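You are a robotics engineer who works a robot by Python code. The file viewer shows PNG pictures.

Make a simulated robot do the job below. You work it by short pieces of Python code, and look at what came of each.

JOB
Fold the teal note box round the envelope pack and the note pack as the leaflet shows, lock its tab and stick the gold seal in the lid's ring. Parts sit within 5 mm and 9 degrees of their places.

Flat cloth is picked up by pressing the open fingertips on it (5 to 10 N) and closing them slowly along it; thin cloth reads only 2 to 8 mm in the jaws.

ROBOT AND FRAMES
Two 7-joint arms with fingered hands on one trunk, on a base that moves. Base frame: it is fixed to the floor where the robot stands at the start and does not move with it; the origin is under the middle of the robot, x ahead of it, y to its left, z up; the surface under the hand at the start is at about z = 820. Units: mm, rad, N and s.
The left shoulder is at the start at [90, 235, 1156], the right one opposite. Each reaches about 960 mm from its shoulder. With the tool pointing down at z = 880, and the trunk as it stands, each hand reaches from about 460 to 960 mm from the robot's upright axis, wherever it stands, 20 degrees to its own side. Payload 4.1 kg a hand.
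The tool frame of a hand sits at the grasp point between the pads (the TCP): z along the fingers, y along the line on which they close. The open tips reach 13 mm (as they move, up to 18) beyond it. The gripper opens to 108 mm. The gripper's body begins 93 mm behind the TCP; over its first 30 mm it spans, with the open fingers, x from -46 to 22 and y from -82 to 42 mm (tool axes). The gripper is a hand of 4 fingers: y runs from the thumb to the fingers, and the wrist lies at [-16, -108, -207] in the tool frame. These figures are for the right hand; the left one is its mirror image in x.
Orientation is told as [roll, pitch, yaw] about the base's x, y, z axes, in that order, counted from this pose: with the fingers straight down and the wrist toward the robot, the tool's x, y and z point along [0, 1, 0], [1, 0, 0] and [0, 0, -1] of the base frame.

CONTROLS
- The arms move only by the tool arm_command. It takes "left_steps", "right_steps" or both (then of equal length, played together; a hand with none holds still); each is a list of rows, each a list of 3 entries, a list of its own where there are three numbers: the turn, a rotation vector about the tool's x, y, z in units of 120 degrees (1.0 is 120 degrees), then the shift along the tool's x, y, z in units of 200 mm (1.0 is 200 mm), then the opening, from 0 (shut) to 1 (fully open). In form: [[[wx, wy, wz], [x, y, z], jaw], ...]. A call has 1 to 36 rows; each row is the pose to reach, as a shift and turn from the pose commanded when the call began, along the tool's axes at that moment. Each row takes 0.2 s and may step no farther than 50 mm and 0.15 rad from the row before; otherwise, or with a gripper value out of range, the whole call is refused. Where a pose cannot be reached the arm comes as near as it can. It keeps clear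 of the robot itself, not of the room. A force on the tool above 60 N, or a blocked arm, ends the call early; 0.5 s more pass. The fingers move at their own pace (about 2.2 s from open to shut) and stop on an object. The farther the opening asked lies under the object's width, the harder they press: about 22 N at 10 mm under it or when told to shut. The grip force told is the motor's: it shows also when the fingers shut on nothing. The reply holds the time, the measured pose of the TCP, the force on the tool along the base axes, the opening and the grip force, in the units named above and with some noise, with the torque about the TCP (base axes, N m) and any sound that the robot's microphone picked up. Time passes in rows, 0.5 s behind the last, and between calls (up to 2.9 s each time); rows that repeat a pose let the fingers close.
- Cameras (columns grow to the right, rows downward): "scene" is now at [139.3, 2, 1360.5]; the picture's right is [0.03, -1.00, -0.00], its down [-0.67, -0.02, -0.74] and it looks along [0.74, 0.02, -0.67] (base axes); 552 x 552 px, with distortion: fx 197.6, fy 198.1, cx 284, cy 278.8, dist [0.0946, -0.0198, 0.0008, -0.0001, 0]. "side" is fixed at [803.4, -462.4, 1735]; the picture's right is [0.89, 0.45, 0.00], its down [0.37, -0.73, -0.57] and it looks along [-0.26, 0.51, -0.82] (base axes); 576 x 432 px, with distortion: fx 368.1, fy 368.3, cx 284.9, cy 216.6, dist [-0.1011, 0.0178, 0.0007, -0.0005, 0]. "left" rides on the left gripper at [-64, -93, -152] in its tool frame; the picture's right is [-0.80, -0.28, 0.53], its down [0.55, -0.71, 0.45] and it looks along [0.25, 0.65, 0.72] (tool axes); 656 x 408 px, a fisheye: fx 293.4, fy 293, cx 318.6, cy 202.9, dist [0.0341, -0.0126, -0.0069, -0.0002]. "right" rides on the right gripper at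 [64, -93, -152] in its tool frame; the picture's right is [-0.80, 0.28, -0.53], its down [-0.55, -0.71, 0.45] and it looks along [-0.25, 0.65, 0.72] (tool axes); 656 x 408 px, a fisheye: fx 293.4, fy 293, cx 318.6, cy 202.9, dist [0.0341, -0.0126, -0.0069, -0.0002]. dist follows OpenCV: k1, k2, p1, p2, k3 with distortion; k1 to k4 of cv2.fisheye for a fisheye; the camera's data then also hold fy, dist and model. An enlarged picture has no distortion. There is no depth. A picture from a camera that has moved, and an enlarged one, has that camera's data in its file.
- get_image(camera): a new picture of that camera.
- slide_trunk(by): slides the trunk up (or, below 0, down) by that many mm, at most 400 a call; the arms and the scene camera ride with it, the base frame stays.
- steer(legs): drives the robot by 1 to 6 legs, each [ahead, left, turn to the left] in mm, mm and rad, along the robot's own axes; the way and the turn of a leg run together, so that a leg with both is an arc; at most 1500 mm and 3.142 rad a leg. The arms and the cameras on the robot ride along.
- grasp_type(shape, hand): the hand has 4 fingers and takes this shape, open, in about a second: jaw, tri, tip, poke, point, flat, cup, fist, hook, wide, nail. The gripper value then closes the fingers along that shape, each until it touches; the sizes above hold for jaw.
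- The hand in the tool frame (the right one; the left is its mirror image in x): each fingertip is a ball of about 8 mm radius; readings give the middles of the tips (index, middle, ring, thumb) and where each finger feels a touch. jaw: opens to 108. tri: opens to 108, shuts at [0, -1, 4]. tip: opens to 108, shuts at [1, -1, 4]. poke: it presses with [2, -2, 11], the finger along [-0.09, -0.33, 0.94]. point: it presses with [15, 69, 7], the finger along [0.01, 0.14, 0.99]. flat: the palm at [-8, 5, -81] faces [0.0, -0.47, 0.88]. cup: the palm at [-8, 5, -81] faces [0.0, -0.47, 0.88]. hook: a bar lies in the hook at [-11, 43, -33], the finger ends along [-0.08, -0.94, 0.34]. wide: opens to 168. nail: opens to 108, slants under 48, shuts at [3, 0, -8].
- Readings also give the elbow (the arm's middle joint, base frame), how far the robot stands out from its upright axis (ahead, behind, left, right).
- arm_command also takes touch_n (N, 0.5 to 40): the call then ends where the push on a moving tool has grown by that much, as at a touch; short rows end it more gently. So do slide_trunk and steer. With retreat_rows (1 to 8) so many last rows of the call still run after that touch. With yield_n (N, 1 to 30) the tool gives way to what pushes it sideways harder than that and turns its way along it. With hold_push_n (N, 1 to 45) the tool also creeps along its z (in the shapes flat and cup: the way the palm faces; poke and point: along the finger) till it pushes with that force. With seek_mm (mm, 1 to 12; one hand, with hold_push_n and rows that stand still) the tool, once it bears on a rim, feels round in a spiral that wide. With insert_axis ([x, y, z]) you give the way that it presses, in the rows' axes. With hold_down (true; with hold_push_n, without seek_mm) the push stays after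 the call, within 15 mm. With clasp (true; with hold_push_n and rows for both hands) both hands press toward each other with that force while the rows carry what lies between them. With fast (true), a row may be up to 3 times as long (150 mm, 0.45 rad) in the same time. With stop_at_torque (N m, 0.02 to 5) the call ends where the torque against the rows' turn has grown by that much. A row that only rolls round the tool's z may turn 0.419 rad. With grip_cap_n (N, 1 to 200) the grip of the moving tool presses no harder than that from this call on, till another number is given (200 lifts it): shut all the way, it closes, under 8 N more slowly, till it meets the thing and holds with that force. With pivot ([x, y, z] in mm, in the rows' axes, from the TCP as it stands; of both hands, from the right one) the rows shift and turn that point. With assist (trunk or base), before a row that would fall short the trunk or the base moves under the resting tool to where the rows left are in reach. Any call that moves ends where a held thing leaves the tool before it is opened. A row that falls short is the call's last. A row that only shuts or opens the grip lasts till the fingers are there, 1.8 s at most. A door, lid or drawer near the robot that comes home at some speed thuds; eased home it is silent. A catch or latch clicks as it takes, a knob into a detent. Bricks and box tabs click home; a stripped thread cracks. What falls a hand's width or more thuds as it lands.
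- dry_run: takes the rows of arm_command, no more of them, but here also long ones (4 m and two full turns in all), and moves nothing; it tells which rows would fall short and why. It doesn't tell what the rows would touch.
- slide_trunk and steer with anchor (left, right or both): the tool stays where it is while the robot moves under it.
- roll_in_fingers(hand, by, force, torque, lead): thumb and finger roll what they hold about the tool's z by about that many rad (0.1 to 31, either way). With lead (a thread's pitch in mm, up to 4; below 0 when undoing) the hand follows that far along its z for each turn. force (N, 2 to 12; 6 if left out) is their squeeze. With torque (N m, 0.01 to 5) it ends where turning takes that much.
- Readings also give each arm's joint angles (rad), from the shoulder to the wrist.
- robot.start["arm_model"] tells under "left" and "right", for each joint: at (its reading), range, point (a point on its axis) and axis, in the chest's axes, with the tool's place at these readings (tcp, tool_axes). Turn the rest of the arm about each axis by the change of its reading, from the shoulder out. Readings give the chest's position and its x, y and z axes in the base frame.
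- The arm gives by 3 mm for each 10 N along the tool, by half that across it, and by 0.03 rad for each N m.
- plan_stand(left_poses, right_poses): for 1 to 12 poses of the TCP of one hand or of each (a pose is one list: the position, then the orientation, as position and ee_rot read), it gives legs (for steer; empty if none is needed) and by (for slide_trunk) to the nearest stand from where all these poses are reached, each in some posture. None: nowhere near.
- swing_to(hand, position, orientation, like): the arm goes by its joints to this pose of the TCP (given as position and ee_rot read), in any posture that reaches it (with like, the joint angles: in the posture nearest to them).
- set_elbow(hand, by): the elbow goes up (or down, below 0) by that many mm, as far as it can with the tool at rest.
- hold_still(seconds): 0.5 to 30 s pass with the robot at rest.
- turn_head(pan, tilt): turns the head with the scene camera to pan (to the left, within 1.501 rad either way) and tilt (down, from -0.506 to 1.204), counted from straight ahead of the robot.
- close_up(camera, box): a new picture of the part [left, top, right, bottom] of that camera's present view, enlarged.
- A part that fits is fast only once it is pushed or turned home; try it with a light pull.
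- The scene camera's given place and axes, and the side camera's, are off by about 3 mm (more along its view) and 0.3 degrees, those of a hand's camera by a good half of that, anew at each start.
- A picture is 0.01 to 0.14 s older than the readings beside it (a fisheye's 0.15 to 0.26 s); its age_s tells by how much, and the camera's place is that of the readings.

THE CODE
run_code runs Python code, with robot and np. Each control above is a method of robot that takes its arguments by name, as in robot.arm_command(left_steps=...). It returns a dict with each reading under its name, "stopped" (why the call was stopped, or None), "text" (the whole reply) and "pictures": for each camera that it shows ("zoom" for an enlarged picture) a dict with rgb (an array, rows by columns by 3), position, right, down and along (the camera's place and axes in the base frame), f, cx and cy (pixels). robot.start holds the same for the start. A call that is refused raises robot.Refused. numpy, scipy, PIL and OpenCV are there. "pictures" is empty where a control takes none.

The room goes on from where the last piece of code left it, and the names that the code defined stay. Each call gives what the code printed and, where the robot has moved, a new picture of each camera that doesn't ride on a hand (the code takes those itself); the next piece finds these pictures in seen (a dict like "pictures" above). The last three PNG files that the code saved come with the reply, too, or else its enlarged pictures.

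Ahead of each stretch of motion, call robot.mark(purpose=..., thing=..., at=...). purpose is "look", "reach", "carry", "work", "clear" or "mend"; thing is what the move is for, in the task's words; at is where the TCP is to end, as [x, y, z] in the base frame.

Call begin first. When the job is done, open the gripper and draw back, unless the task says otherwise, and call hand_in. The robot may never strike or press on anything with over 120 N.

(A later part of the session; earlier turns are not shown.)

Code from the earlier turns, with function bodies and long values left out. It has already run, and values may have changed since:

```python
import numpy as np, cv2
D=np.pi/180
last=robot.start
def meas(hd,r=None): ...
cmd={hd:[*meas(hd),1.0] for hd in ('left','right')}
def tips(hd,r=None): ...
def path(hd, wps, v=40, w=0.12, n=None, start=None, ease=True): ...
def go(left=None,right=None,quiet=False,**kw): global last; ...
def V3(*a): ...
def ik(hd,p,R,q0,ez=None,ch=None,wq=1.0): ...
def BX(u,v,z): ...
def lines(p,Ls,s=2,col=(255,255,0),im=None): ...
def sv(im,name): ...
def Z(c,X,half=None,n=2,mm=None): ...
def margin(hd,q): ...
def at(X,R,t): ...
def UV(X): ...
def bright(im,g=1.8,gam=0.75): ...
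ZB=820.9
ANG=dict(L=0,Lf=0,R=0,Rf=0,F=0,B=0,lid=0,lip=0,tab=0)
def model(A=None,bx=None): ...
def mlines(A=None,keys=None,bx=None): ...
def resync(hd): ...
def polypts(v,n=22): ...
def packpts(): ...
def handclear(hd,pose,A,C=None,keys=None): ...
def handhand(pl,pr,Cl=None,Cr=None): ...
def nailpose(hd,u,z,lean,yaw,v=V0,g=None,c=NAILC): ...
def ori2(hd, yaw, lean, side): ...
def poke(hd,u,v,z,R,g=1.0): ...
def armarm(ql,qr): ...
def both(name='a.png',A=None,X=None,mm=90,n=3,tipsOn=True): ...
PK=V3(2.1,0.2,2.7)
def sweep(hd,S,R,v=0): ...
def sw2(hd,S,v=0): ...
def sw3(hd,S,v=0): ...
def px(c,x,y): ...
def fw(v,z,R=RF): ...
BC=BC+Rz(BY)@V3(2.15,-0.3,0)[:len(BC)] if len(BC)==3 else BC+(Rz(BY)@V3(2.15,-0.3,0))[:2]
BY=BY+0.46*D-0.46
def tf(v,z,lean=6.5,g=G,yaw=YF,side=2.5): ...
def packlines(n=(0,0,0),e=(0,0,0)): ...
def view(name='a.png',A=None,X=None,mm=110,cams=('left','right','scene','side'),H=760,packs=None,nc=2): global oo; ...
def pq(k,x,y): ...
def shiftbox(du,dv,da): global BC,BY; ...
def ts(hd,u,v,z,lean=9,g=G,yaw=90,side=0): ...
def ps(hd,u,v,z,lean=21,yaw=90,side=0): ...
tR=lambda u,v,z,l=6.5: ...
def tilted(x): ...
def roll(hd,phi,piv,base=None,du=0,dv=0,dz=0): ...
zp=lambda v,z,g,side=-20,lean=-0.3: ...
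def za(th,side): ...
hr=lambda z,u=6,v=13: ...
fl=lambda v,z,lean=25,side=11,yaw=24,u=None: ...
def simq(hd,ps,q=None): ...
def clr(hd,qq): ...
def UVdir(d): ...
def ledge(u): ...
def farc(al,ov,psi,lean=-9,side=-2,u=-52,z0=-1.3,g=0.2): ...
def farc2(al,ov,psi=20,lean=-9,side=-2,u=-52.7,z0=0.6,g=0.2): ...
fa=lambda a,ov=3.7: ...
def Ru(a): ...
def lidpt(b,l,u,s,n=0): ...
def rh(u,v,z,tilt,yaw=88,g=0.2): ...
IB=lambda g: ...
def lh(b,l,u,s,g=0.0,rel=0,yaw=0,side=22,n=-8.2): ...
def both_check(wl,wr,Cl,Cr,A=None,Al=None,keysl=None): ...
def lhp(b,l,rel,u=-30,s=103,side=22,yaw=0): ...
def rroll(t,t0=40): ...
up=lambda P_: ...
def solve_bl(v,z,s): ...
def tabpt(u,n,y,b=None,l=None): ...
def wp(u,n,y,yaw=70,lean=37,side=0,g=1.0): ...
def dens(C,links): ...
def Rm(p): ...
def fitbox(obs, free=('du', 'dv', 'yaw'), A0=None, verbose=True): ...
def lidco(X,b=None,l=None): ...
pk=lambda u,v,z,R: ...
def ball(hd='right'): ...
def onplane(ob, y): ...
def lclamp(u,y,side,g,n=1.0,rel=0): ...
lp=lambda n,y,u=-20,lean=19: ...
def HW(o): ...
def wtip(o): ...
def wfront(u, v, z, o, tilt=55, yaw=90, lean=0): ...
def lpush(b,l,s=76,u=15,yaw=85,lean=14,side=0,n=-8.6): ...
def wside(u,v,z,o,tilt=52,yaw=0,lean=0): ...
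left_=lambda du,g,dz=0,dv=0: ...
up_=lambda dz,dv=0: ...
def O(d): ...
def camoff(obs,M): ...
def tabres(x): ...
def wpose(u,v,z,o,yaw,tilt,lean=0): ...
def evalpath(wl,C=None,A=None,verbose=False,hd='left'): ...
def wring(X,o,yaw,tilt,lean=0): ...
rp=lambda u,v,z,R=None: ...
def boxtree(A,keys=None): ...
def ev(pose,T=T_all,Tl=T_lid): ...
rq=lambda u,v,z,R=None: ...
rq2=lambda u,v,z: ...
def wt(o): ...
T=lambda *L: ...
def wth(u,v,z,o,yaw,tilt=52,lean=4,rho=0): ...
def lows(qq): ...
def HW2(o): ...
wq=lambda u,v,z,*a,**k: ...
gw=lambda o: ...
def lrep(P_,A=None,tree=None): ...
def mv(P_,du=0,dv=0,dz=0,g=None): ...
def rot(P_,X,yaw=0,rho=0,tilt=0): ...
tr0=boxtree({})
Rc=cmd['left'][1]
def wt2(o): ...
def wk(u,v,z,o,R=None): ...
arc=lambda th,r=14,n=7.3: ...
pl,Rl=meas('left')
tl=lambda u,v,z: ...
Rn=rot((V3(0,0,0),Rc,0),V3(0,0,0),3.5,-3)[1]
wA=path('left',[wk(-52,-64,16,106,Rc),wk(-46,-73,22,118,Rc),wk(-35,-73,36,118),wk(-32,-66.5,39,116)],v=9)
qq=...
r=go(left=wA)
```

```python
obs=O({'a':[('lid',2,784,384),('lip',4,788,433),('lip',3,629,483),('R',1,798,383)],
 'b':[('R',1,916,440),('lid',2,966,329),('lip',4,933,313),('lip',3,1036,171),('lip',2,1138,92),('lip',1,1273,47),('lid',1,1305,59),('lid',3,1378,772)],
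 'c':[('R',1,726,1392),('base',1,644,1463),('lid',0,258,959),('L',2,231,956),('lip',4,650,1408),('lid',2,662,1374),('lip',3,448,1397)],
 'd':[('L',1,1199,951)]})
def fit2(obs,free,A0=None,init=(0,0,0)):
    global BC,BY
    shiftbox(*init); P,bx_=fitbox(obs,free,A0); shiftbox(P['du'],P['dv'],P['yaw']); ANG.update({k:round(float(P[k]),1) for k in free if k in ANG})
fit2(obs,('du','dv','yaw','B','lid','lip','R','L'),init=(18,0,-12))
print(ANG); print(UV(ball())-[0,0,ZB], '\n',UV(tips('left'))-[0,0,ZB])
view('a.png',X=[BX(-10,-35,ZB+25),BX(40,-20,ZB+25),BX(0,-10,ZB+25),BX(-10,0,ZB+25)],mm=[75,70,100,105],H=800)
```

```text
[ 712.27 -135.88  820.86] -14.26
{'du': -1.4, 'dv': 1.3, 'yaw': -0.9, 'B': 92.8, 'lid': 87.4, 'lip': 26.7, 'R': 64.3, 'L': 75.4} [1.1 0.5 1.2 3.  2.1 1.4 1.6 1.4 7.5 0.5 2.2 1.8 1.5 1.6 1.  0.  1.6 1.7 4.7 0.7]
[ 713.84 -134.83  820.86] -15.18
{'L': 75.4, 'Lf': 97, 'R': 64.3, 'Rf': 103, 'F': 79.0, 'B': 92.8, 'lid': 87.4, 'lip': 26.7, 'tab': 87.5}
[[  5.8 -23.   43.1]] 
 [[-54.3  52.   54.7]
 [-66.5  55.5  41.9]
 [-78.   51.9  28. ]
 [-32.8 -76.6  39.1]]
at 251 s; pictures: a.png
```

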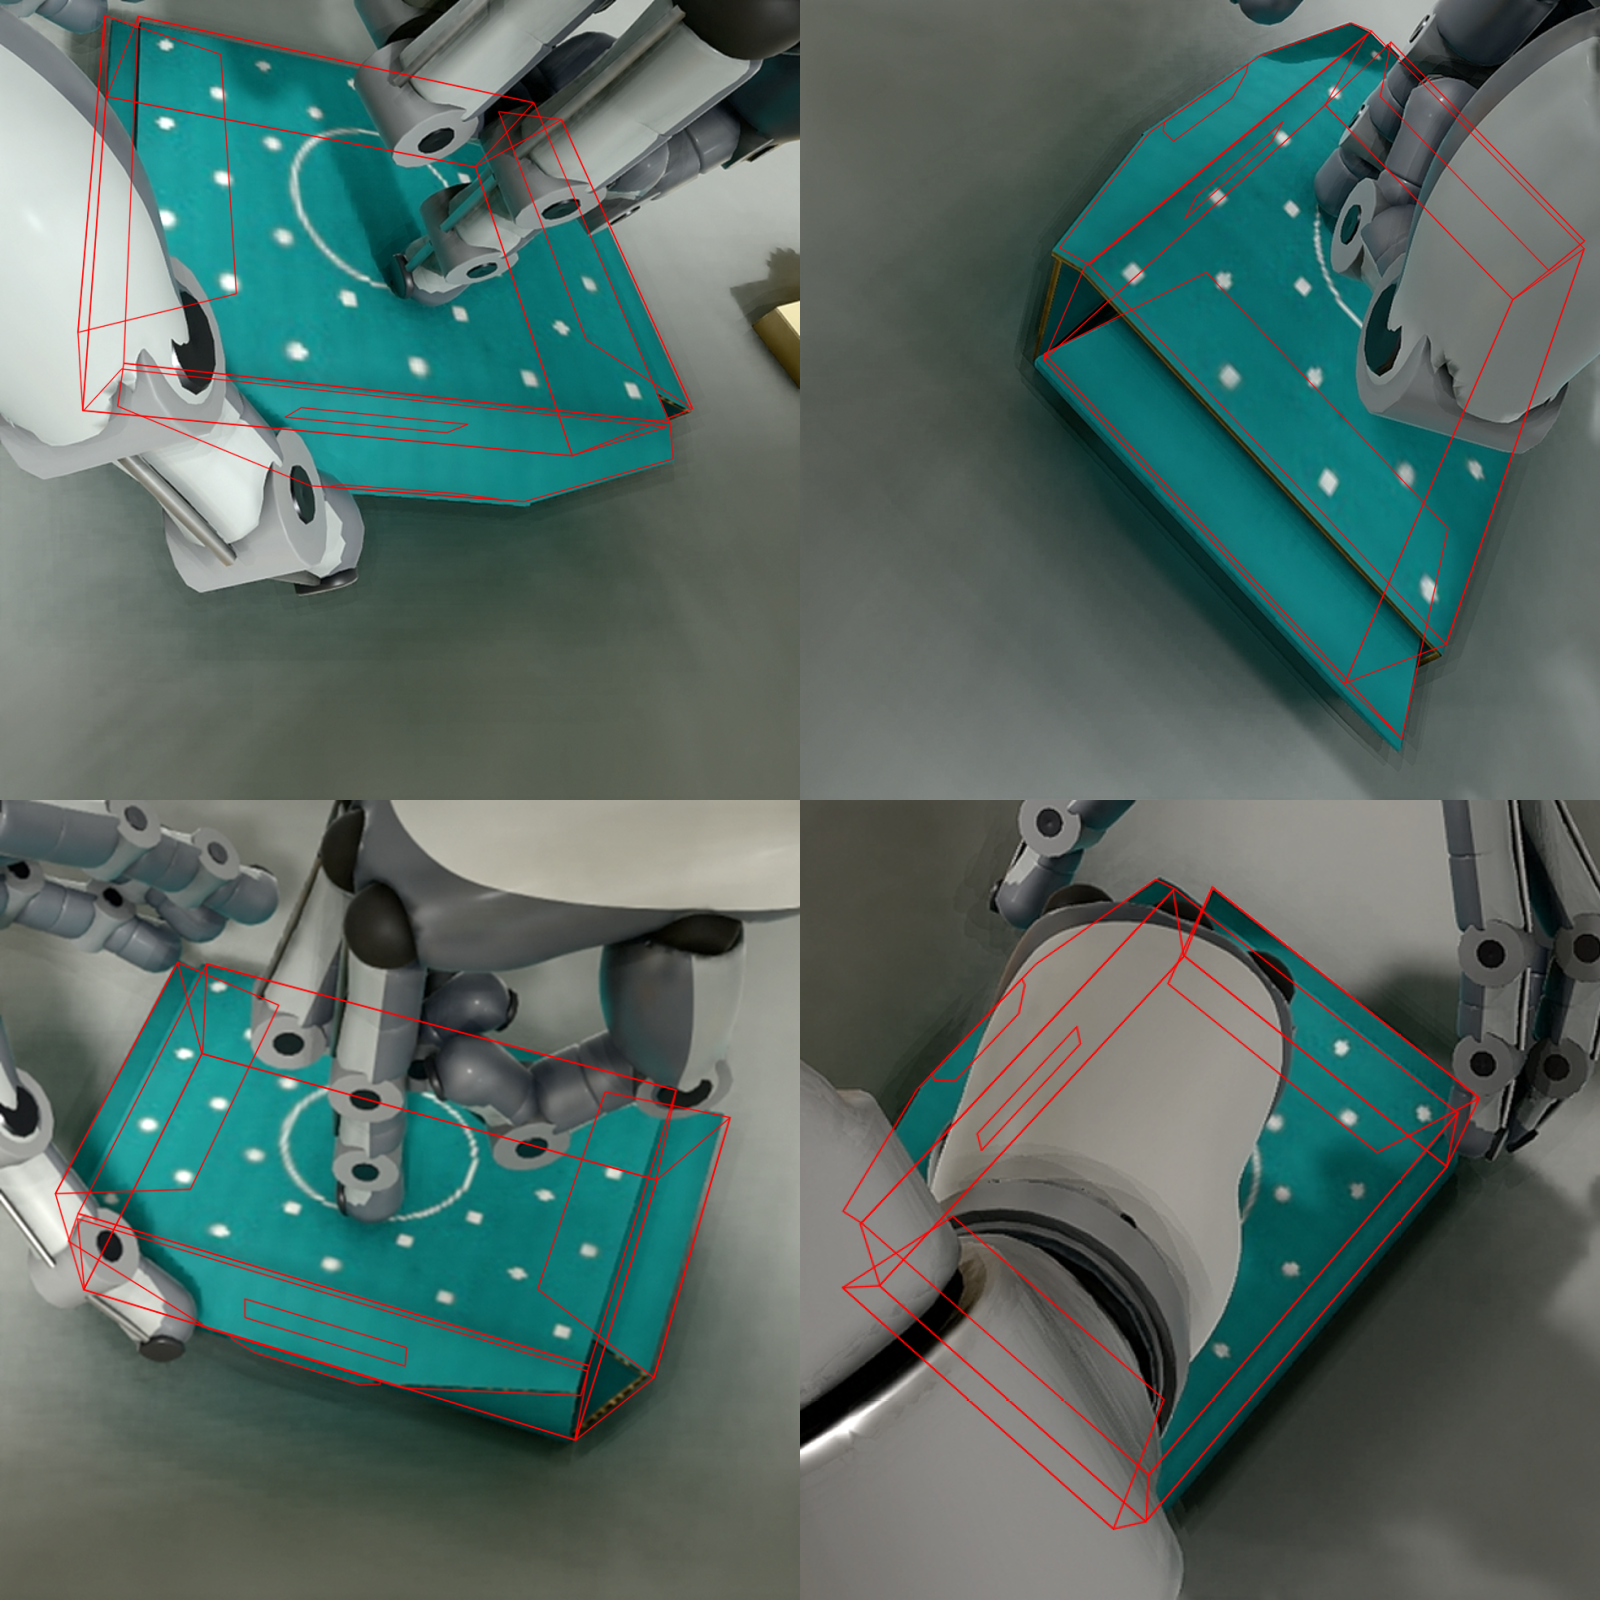

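```python
ANG['F']=70; pr_now=(*meas('right'),1.0)
R_=cmd['left'][1]; Z0=V3(0,0,0)
for yaw,tilt in ((0,0),(5,0),(9,0),(13,0),(13,-6),(13,-12),(9,-6)):
    Rt=rot((Z0,R_,0),Z0,yaw,0,tilt)[1]; P_=wk(-30,-57,22.5,93,Rt); q,e,J=ik('left',P_[0],P_[1],np.array(last['left_joint angles']))
    print(yaw,tilt,lrep(P_,{'lip':90,'F':88,'B':90,'lid':90}),clr('left',q),round(margin('left',q),2))
z=Z('right',BX(62,-50,ZB+25),n=3,mm=25); sv(bright(z['rgb'],1.6,0.8),'b.png')
z=Z('scene',V3(660,80,900),n=3,mm=140); sv(z['rgb'],'c.png')
```

```text
0 0 o 93 th[-30 -59  22] ip[-44 -66  40] idx[-47  49  36] mid[-57  47  20] ring[-70  44   8] | tD1.00 0.7 mM1.00 -8.1 hh 39 (22, 33, 191) 0.65
5 0 o 93 th[-30 -59  22] ip[-45 -65  40] idx[-38  50  36] mid[-48  49  20] ring[-61  47   8] | tD1.00 0.7 mM0.67 -6.2 hh 39 (8, 34, 182) 0.7
9 0 o 93 th[-30 -59  22] ip[-45 -64  40] idx[-30  50  36] mid[-41  50  20] ring[-53  49   8] | tD1.00 0.7 mM0.67 -8.2 hh 39 (0, 34, 176) 0.73
13 0 o 93 th[-30 -59  22] ip[-46 -63  40] idx[-22  50  36] mid[-33  50  20] ring[-46  50   8] | tD1.00 0.7 rM0.67 -6.5 hh 39 (-8, 34, 169) 0.78
13 -6 o 93 th[-30 -59  22] ip[-44 -63  42] idx[-21  50  38] mid[-33  50  23] ring[-47  51  12] | tD1.00 0.7 rM0.33 -6.0 hh 37 (10, 50, 172) 0.74
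13 -12 o 93 th[-30 -59  22] ip[-42 -64  43] idx[-19  50  39] mid[-33  50  26] ring[-48  51  16] | tD1.00 0.7 rM0.67 -5.2 hh 31 (28, 64, 176) 0.69
9 -6 o 93 th[-30 -59  22] ip[-43 -64  42] idx[-28  50  38] mid[-41  50  23] ring[-54  49  12] | tD1.00 0.7 rM0.67 -5.6 hh 39 (18, 50, 178) 0.69
at 251 s; pictures: b.png, c.png
```

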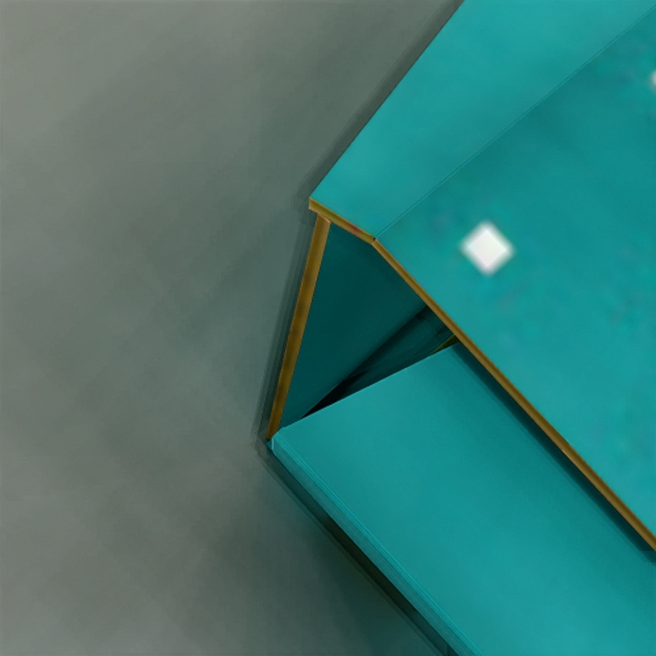

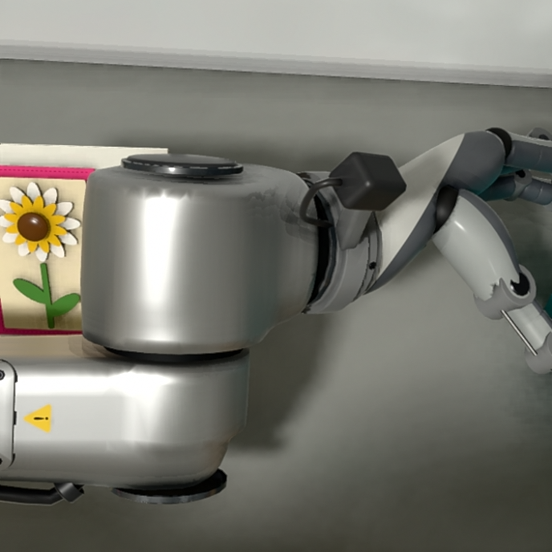

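```python
Rm1=rot((Z0,R_,0),Z0,4,0,-6)[1]; Rn=rot((Z0,R_,0),Z0,10.5,-1.5,-12)[1]
wA=path('left',[wk(-32,-68,42,116,Rm1),wk(-31,-66,42.5,116,Rn),wk(-31,-66,42,107,Rn)],v=7,w=0.06)
tr0=boxtree({'lid':83.5,'lip':42}); qq=np.array(last['left_joint angles'])
for P_ in wA:
    qq,e,J=ik('left',P_[0],P_[1],qq); print(lrep(P_,tree=tr0),clr('left',qq))
wr=path('right',[mv(cmd['right'],0,0,6)],n=len(wA)); print(UV(cmd['right'][0]+cmd['right'][1]@PK)-[0,0,ZB])
```

```text
o116 th[-32 -77  40] ip[-47 -82  58] idx[-53  54  56] mid[-64  51  41] ring[-76  49  28] | tD1.00 7.7 rD1.00 -1.2 hh 48 (34, 52, 196)
o116 th[-32 -72  41] ip[-46 -76  60] idx[-48  59  59] mid[-60  57  44] ring[-73  55  32] | tD1.00 5.1 rD1.00 2.0 hh 44 (35, 60, 189)
o116 th[-32 -70  42] ip[-45 -74  62] idx[-43  62  60] mid[-55  60  46] ring[-68  58  34] | tD1.00 4.0 rD1.00 5.8 hh 41 (38, 68, 185)
o116 th[-30 -69  42] ip[-43 -72  62] idx[-35  63  60] mid[-48  62  46] ring[-62  61  35] | tD1.00 3.5 rD1.00 8.9 hh 39 (39, 75, 181)
o116 th[-30 -68  42] ip[-42 -70  63] idx[-28  64  59] mid[-42  64  46] ring[-56  63  36] | tD1.00 3.1 rD1.00 10.9 hh 35 (41, 80, 177)
o112 th[-31 -67  42] ip[-42 -70  63] idx[-25  60  58] mid[-39  60  46] ring[-54  60  36] | tD1.00 2.5 rD1.00 8.1 hh 33 (41, 82, 177)
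o107 th[-31 -68  42] ip[-43 -71  63] idx[-26  55  58] mid[-39  55  45] ring[-54  55  35] | tD1.00 2.8 rD1.00 2.9 hh 31 (42, 82, 180)
[[  5.7 -21.3  41. ]]
at 251 s; pictures: none, as the robot has not moved
```

```python
wA=path('left',[wk(-33.5,-70,42,118,R_),wk(-32,-67.5,42.5,116,Rm1),wk(-31,-66.5,42.5,116,Rn),wk(-31,-66.5,42,107,Rn)],v=7,w=0.06)
wr=[tuple(cmd['right'])]*3+path('right',[mv(cmd['right'],0,0,5.7)],n=len(wA)-3)
robot.mark(purpose='mend',thing='lip and tab of the note box',at=wA[-1][0].round().tolist())
r=go(left=wA,right=wr); print(UV(tips('left'))-[0,0,ZB],UV(ball())-[0,0,ZB])
view('a.png',A={'lid':83.5,'lip':42},X=[BX(-10,-35,ZB+25),BX(40,-20,ZB+25),BX(0,-10,ZB+25),BX(-10,0,ZB+25)],mm=[75,70,100,105],H=800)
```

```text
t 253.7 stopped: None
left p [716.8, -103.4, 872.4] rpy [-42.6  -2.8 -12.1] F [0.4, -0.4, 1.4] open 112.8 grip 4.0 elb [473.6, 356.5, 1102.9]
   tips [[-9.4, 61.8, 3.4], [10.2, 63.7, 2.9], [26.8, 61.8, -0.3], [6.9, -60.3, 2.7]] err [1.7 0.2 0.6] 0.3 q [1.267, 0.848, -1.634, 1.892, 0.34, -0.351, 2.096]
right p [693.1, -134.8, 871.6] rpy [ -0.2 -14.2  95.1] F [-0.4, 0.0, -0.2] open 0.1 grip 0.1 elb [520.2, -558.0, 1124.8]
   tips [[3.1, -1.8, 2.0], [-9.7, -4.5, -51.5], [-26.9, -8.2, -60.0], [5.8, -3.7, -44.4]] err [-0.9  0.6  1.4] 0.36 q [1.211, 1.011, -1.244, 1.878, 2.03, -0.707, -0.754]
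  > left joints allow a turn about the tool's z of: [6.283, -2.793]
  > right joints allow a turn about the tool's z of: [0.175, -2.793]
[[-25.2  56.6  58.4]
 [-40.1  58.3  45.6]
 [-54.4  56.1  36.6]
 [-31.1 -65.4  41.9]] [[  5.3 -22.3  48.1]]
at 254 s; pictures: scene, side, a.png
```

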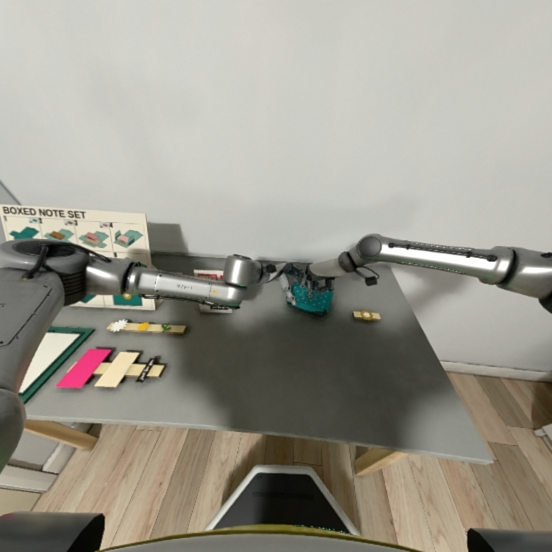

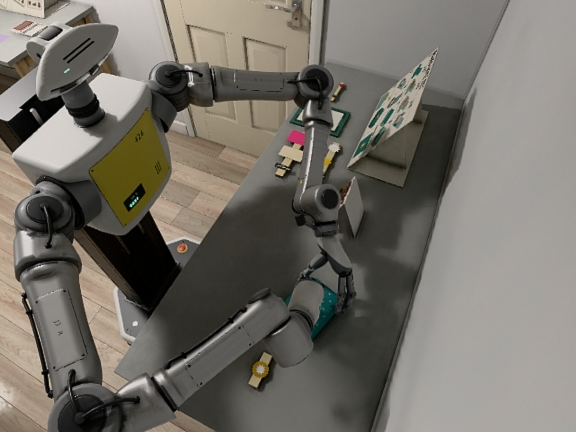

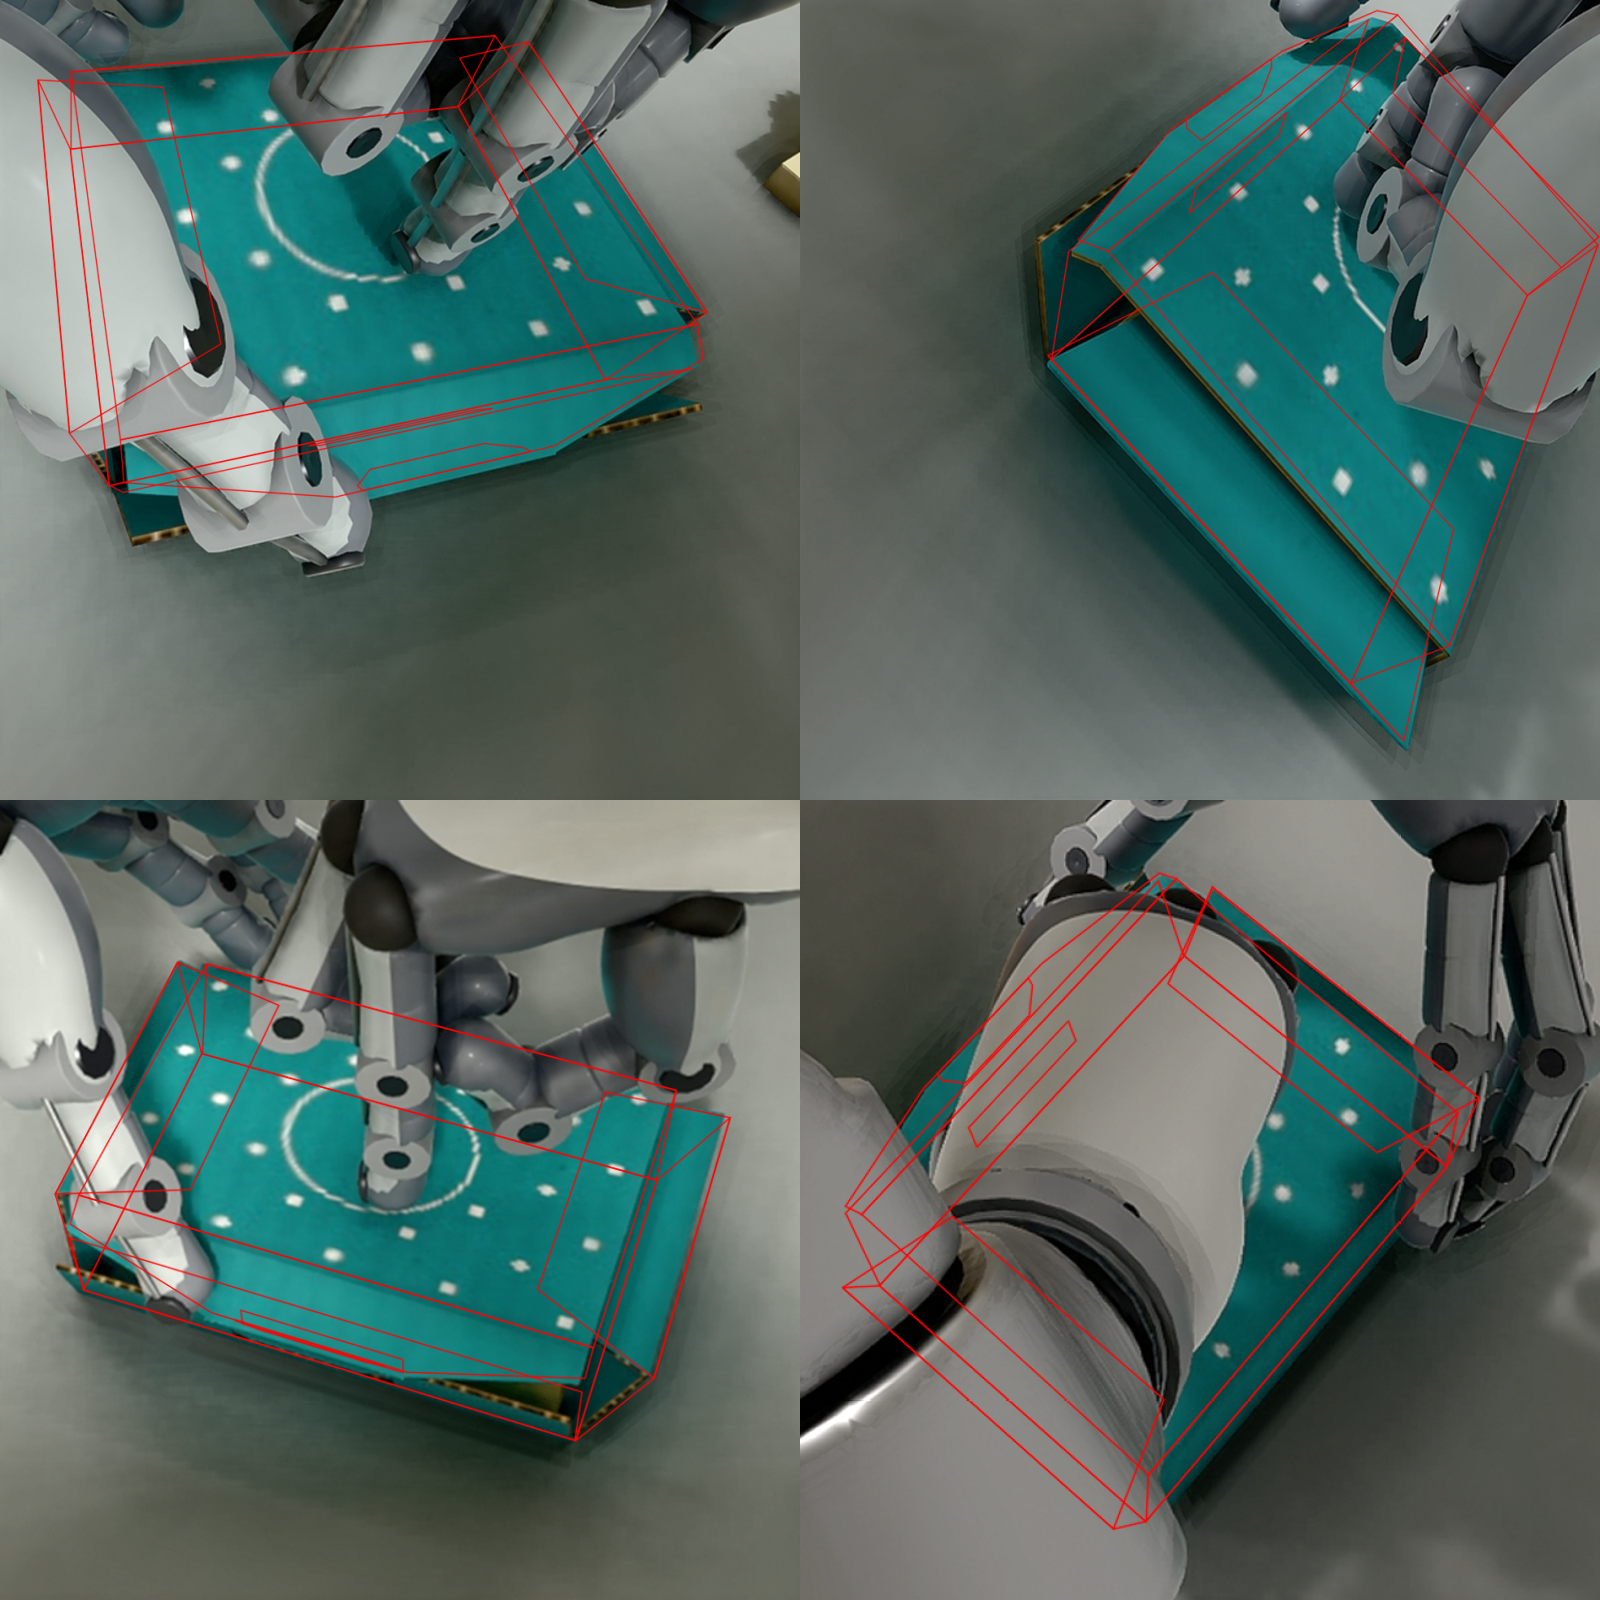

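```python
obs=O({'a':[('lid',2,694,329),('lip',4,697,367),('lip',3,555,453),('F',2,701,407),('F',1,132,543),('lip',1,128,492),('R',1,703,316)],
 'b':[('R',1,1049,362),('R',2,1407,749),('lid',2,1103,262),('lip',4,1073,251),('lip',1,1370,18),('lid',3,1449,655),('F',2,1038,239)],
 'c':[('R',1,653,1376),('base',1,575,1440),('F',2,572,1420),('F',1,56,1267),('lid',0,209,965),('L',2,181,962),('lip',4,580,1384),('lid',2,591,1351),('L',1,59,1195)],
 'd':[('L',1,1213,887)]})
ANG.update(F=58,lid=85,lip=35)
fit2(obs,('du','dv','yaw','B','lid','lip','F','R','L'))
M=model(); print({k:(UV(M[k])-[0,0,ZB]).round(1).tolist() for k in ('F','lid','lip','tab')})
print(UV(ball())-[0,0,ZB], '\n',UV(tips('left'))-[0,0,ZB])
z=Z('right',BX(50,-55,ZB+28),n=3,mm=28); sv(lines({**z,'rgb':bright(z['rgb'],1.6,0.8)},mlines(),1,(255,0,0)),'b.png')
```

```text
[ 713.84 -134.83  820.86] -15.18
{'du': 0.2, 'dv': 0.5, 'yaw': 0.1, 'B': 92.8, 'lid': 85.5, 'lip': 36.1, 'F': 56.4, 'R': 64.3, 'L': 76.3} [0.8 0.7 0.6 0.6 0.9 0.9 1.6 0.6 0.7 0.4 0.7 0.7 1.  0.7 0.5 0.5 0.8 0.9 0.8 0.4 1.  1.  0.5 0.8]
[ 714.23 -135.15  820.86] -15.1
{'F': [[-62.0, -45.0, 0.0], [-62.0, -63.5, 27.8], [62.0, -63.5, 27.8], [62.0, -45.0, 0.0]], 'lid': [[-62.0, 43.3, 34.6], [-62.0, -50.9, 37.4], [62.0, -50.9, 37.4], [62.0, 43.3, 34.6]], 'lip': [[-62.0, -50.9, 37.4], [-62.0, -56.8, 33.3], [-23.5, -65.3, 27.5], [23.5, -65.3, 27.5], [62.0, -56.8, 33.3], [62.0, -50.9, 37.4]], 'tab': [[-18.0, -65.3, 27.5], [-18.0, -63.9, 25.3], [-12.8, -60.6, 20.0], [12.8, -60.6, 20.0], [18.0, -63.9, 25.3], [18.0, -65.3, 27.5]]}
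[[  5.1 -22.7  48.1]] 
 [[-25.3  56.1  58.4]
 [-40.2  57.9  45.6]
 [-54.5  55.7  36.6]
 [-31.4 -65.8  41.9]]
at 254 s; pictures: b.png
```

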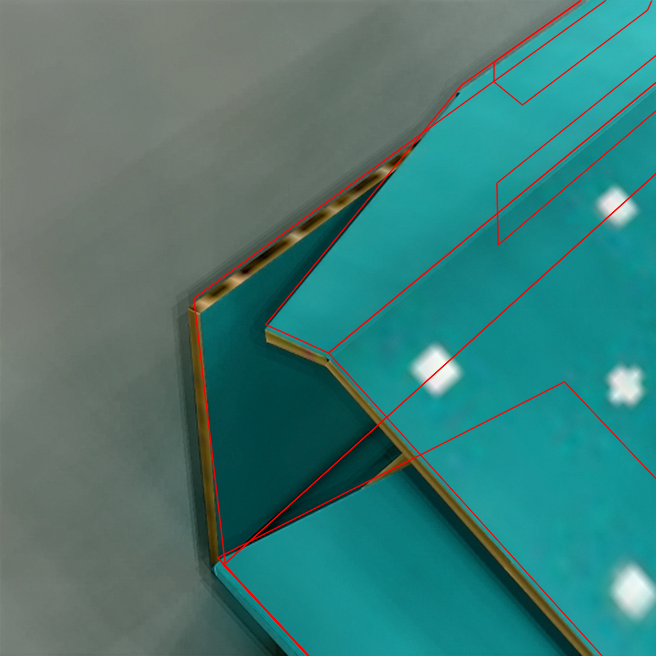

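```python
pr_now=(*meas('right'),1.0); tr0=boxtree({})
eo=V3(0,-1.2,-0.3)
wk2=lambda u,v,z,o,R=None: wk(u+eo[0],v+eo[1],z+eo[2],o,R)
wA=path('left',[wk2(-30,-68,42,116),wk2(-26,-74,37,117),wk2(-24.5,-74.5,29.5,116)],v=6)
qq=np.array(last['left_joint angles'])
for P_ in wA:
    qq,e,J=ik('left',P_[0],P_[1],qq); print(lrep(P_,tree=tr0),clr('left',qq))
```

```text
o113 th[-30 -70  42] ip[-42 -72  63] idx[-25  59  58] mid[-39  59  45] ring[-53  59  36] | tD1.00 5.6 rD1.00 7.0 hh 31 (43, 81, 179)
o116 th[-28 -73  40] ip[-40 -75  61] idx[-23  59  57] mid[-36  59  44] ring[-51  59  34] | tD1.00 5.9 rD1.00 6.7 hh 29 (45, 79, 181)
o117 th[-26 -77  36] ip[-38 -79  57] idx[-20  56  53] mid[-34  56  40] ring[-49  55  31] | tD1.00 6.1 rD0.50 3.0 hh 26 (47, 76, 185)
o116 th[-25 -77  32] ip[-37 -80  53] idx[-19  55  49] mid[-33  55  36] ring[-48  54  26] | tD1.00 4.3 rM0.67 0.6 hh 25 (46, 71, 186)
o116 th[-24 -77  29] ip[-36 -80  50] idx[-19  54  46] mid[-33  54  33] ring[-47  54  23] | tD1.00 3.5 rM0.67 -1.9 hh 25 (45, 69, 186)
at 254 s; pictures: none, as the robot has not moved
```

```python
wA=path('left',[wk2(-30,-67,42,118),wk2(-26,-73,37,119),wk2(-25,-73.5,29.5,118)],v=6)
robot.mark(purpose='reach',thing='lip and tab of the note box',at=wA[-1][0].round().tolist())
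r=go(left=wA); print(UV(tips('left'))-[0,0,ZB],UV(ball())-[0,0,ZB])
view('a.png',X=[BX(-15,-50,ZB+25),BX(20,-40,ZB+25),BX(0,-10,ZB+25),BX(-10,0,ZB+25)],mm=[55,65,100,105],H=800)
```

```text
t 255.2 stopped: None
left p [712.5, -113.0, 858.3] rpy [-42.6  -2.6 -12.2] F [0.8, 1.3, -0.3] open 118.6 grip 0.1 elb [473.3, 348.3, 1088.1]
   tips [[-8.5, 66.1, 0.8], [10.3, 67.4, 1.3], [27.0, 67.1, -1.7], [7.6, -66.4, -0.8]] err [ 1.5 -2.3 -0. ] 0.44 q [1.23, 0.822, -1.618, 1.883, 0.316, -0.37, 2.091]
  > left joints allow a turn about the tool's z of: [6.283, -2.793]
[[-17.5  58.6  45.6]
 [-31.   59.8  32.6]
 [-45.4  59.2  23.5]
 [-23.7 -73.8  29.8]] [[  5.2 -22.7  48. ]]
at 255 s; pictures: scene, side, a.png
```

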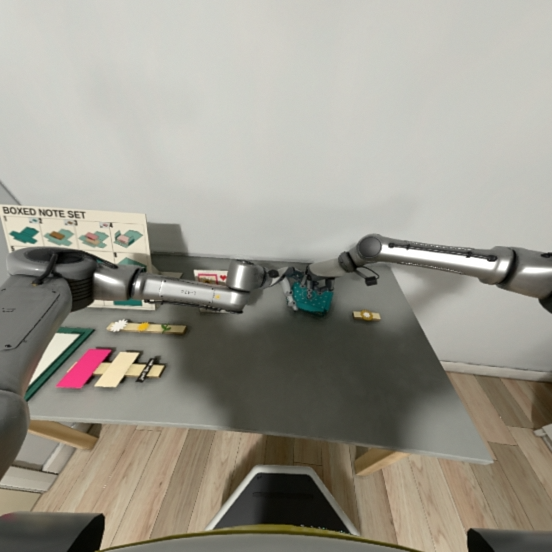

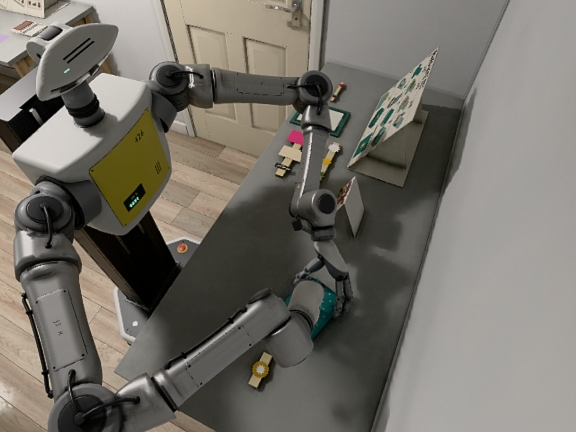

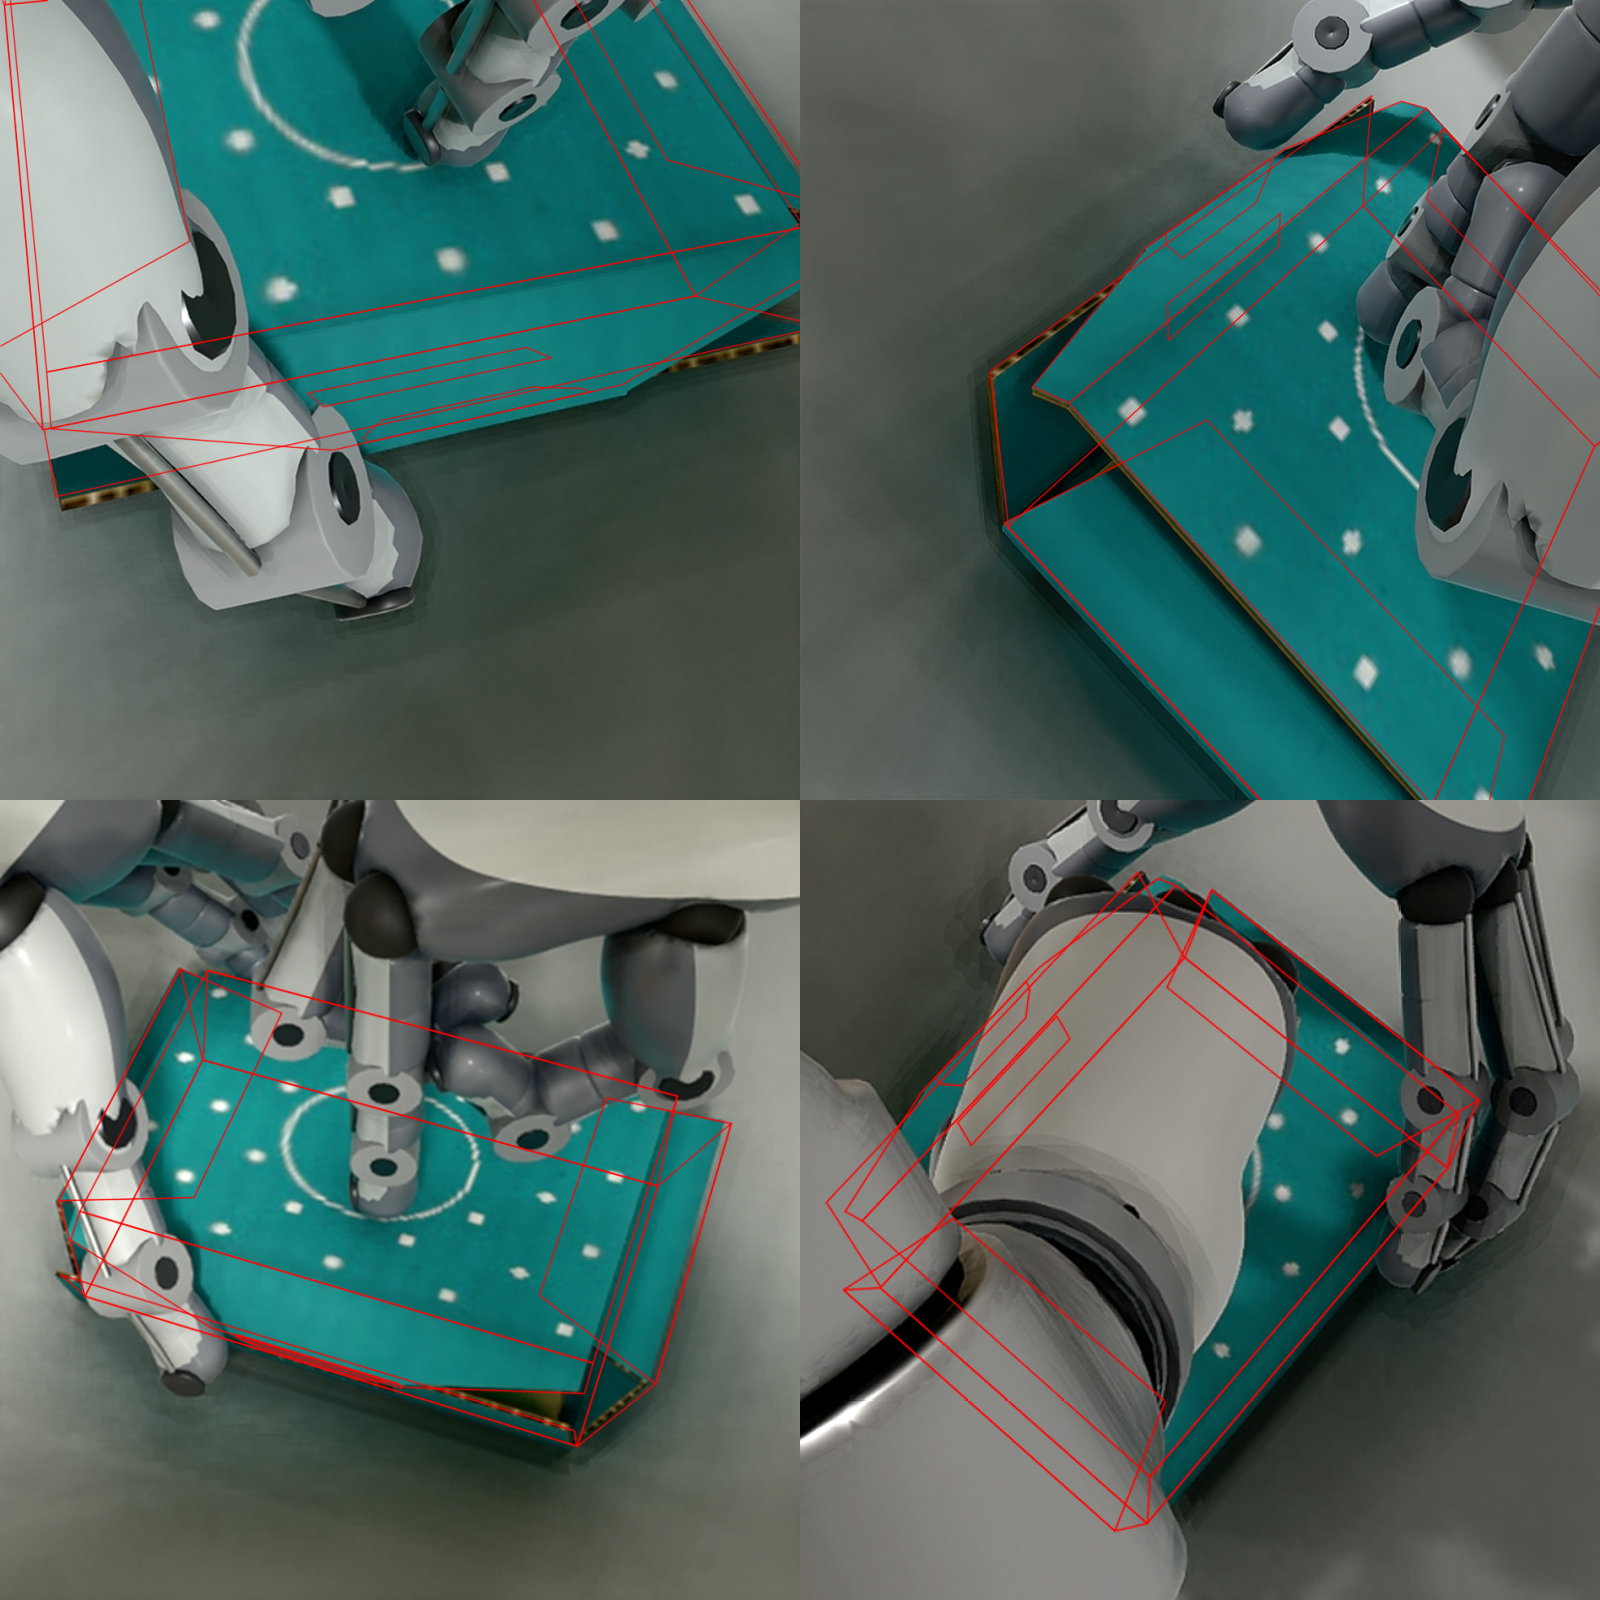

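```python
print('ball',T(('b',1262,113),('c',195,1352),('d',1003,938),('a',377,525)))
tgt=wk2(-25,-62.5,28.7,100)
wB=path('left',[tgt],n=8,ease=False); wB+=[wB[-1]]
robot.mark(purpose='work',thing='lip and tab of the note box',at=tgt[0].round().tolist())
r=go(left=wB,grip_cap_n=6); print(UV(tips('left'))-[0,0,ZB],UV(ball())-[0,0,ZB],r['right_ft_force']); print([l for l in r['text'].split('\n') if 'sound' in l.lower() or 'click' in l.lower()])
view('a.png',A={'F':82,'lip':66,'lid':83},X=[BX(-5,-45,ZB+25),BX(30,-30,ZB+25),BX(0,-10,ZB+25),BX(-10,0,ZB+25)],mm=[65,65,95,105],H=800)
```

```text
ball [-22.4 -76.   31.2]
t 258.4 stopped: None
left p [713.0, -110.0, 858.7] rpy [-42.6  -2.6 -12.4] F [-2.7, 1.4, 1.0] open 106.4 grip 6.5 elb [474.1, 351.4, 1089.3]
   tips [[-7.9, 52.6, 5.5], [9.6, 60.9, 3.7], [27.0, 62.8, -0.7], [7.1, -57.8, 2.3]] err [-0.4 -1.4  0. ] 0.56 q [1.236, 0.826, -1.623, 1.876, 0.325, -0.358, 2.086]
  > left_touch: [-, [10.3, 55.0, 3.8], [28.7, 57.0, -0.4], [5.7, -51.4, 2.8]]
  > right_touch: [[5.0, 3.7, 12.4], -, -, -]
  > left joints allow a turn about the tool's z of: [6.283, -2.967]
[[-16.9  45.1  41.5]
 [-31.4  53.2  31.4]
 [-47.3  54.8  22.9]
 [-24.9 -65.3  28.6]] [[  5.5 -24.1  48.2]] [-0.2, -2.2, 3.0]
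[]
at 258 s; pictures: scene, side, a.png
```

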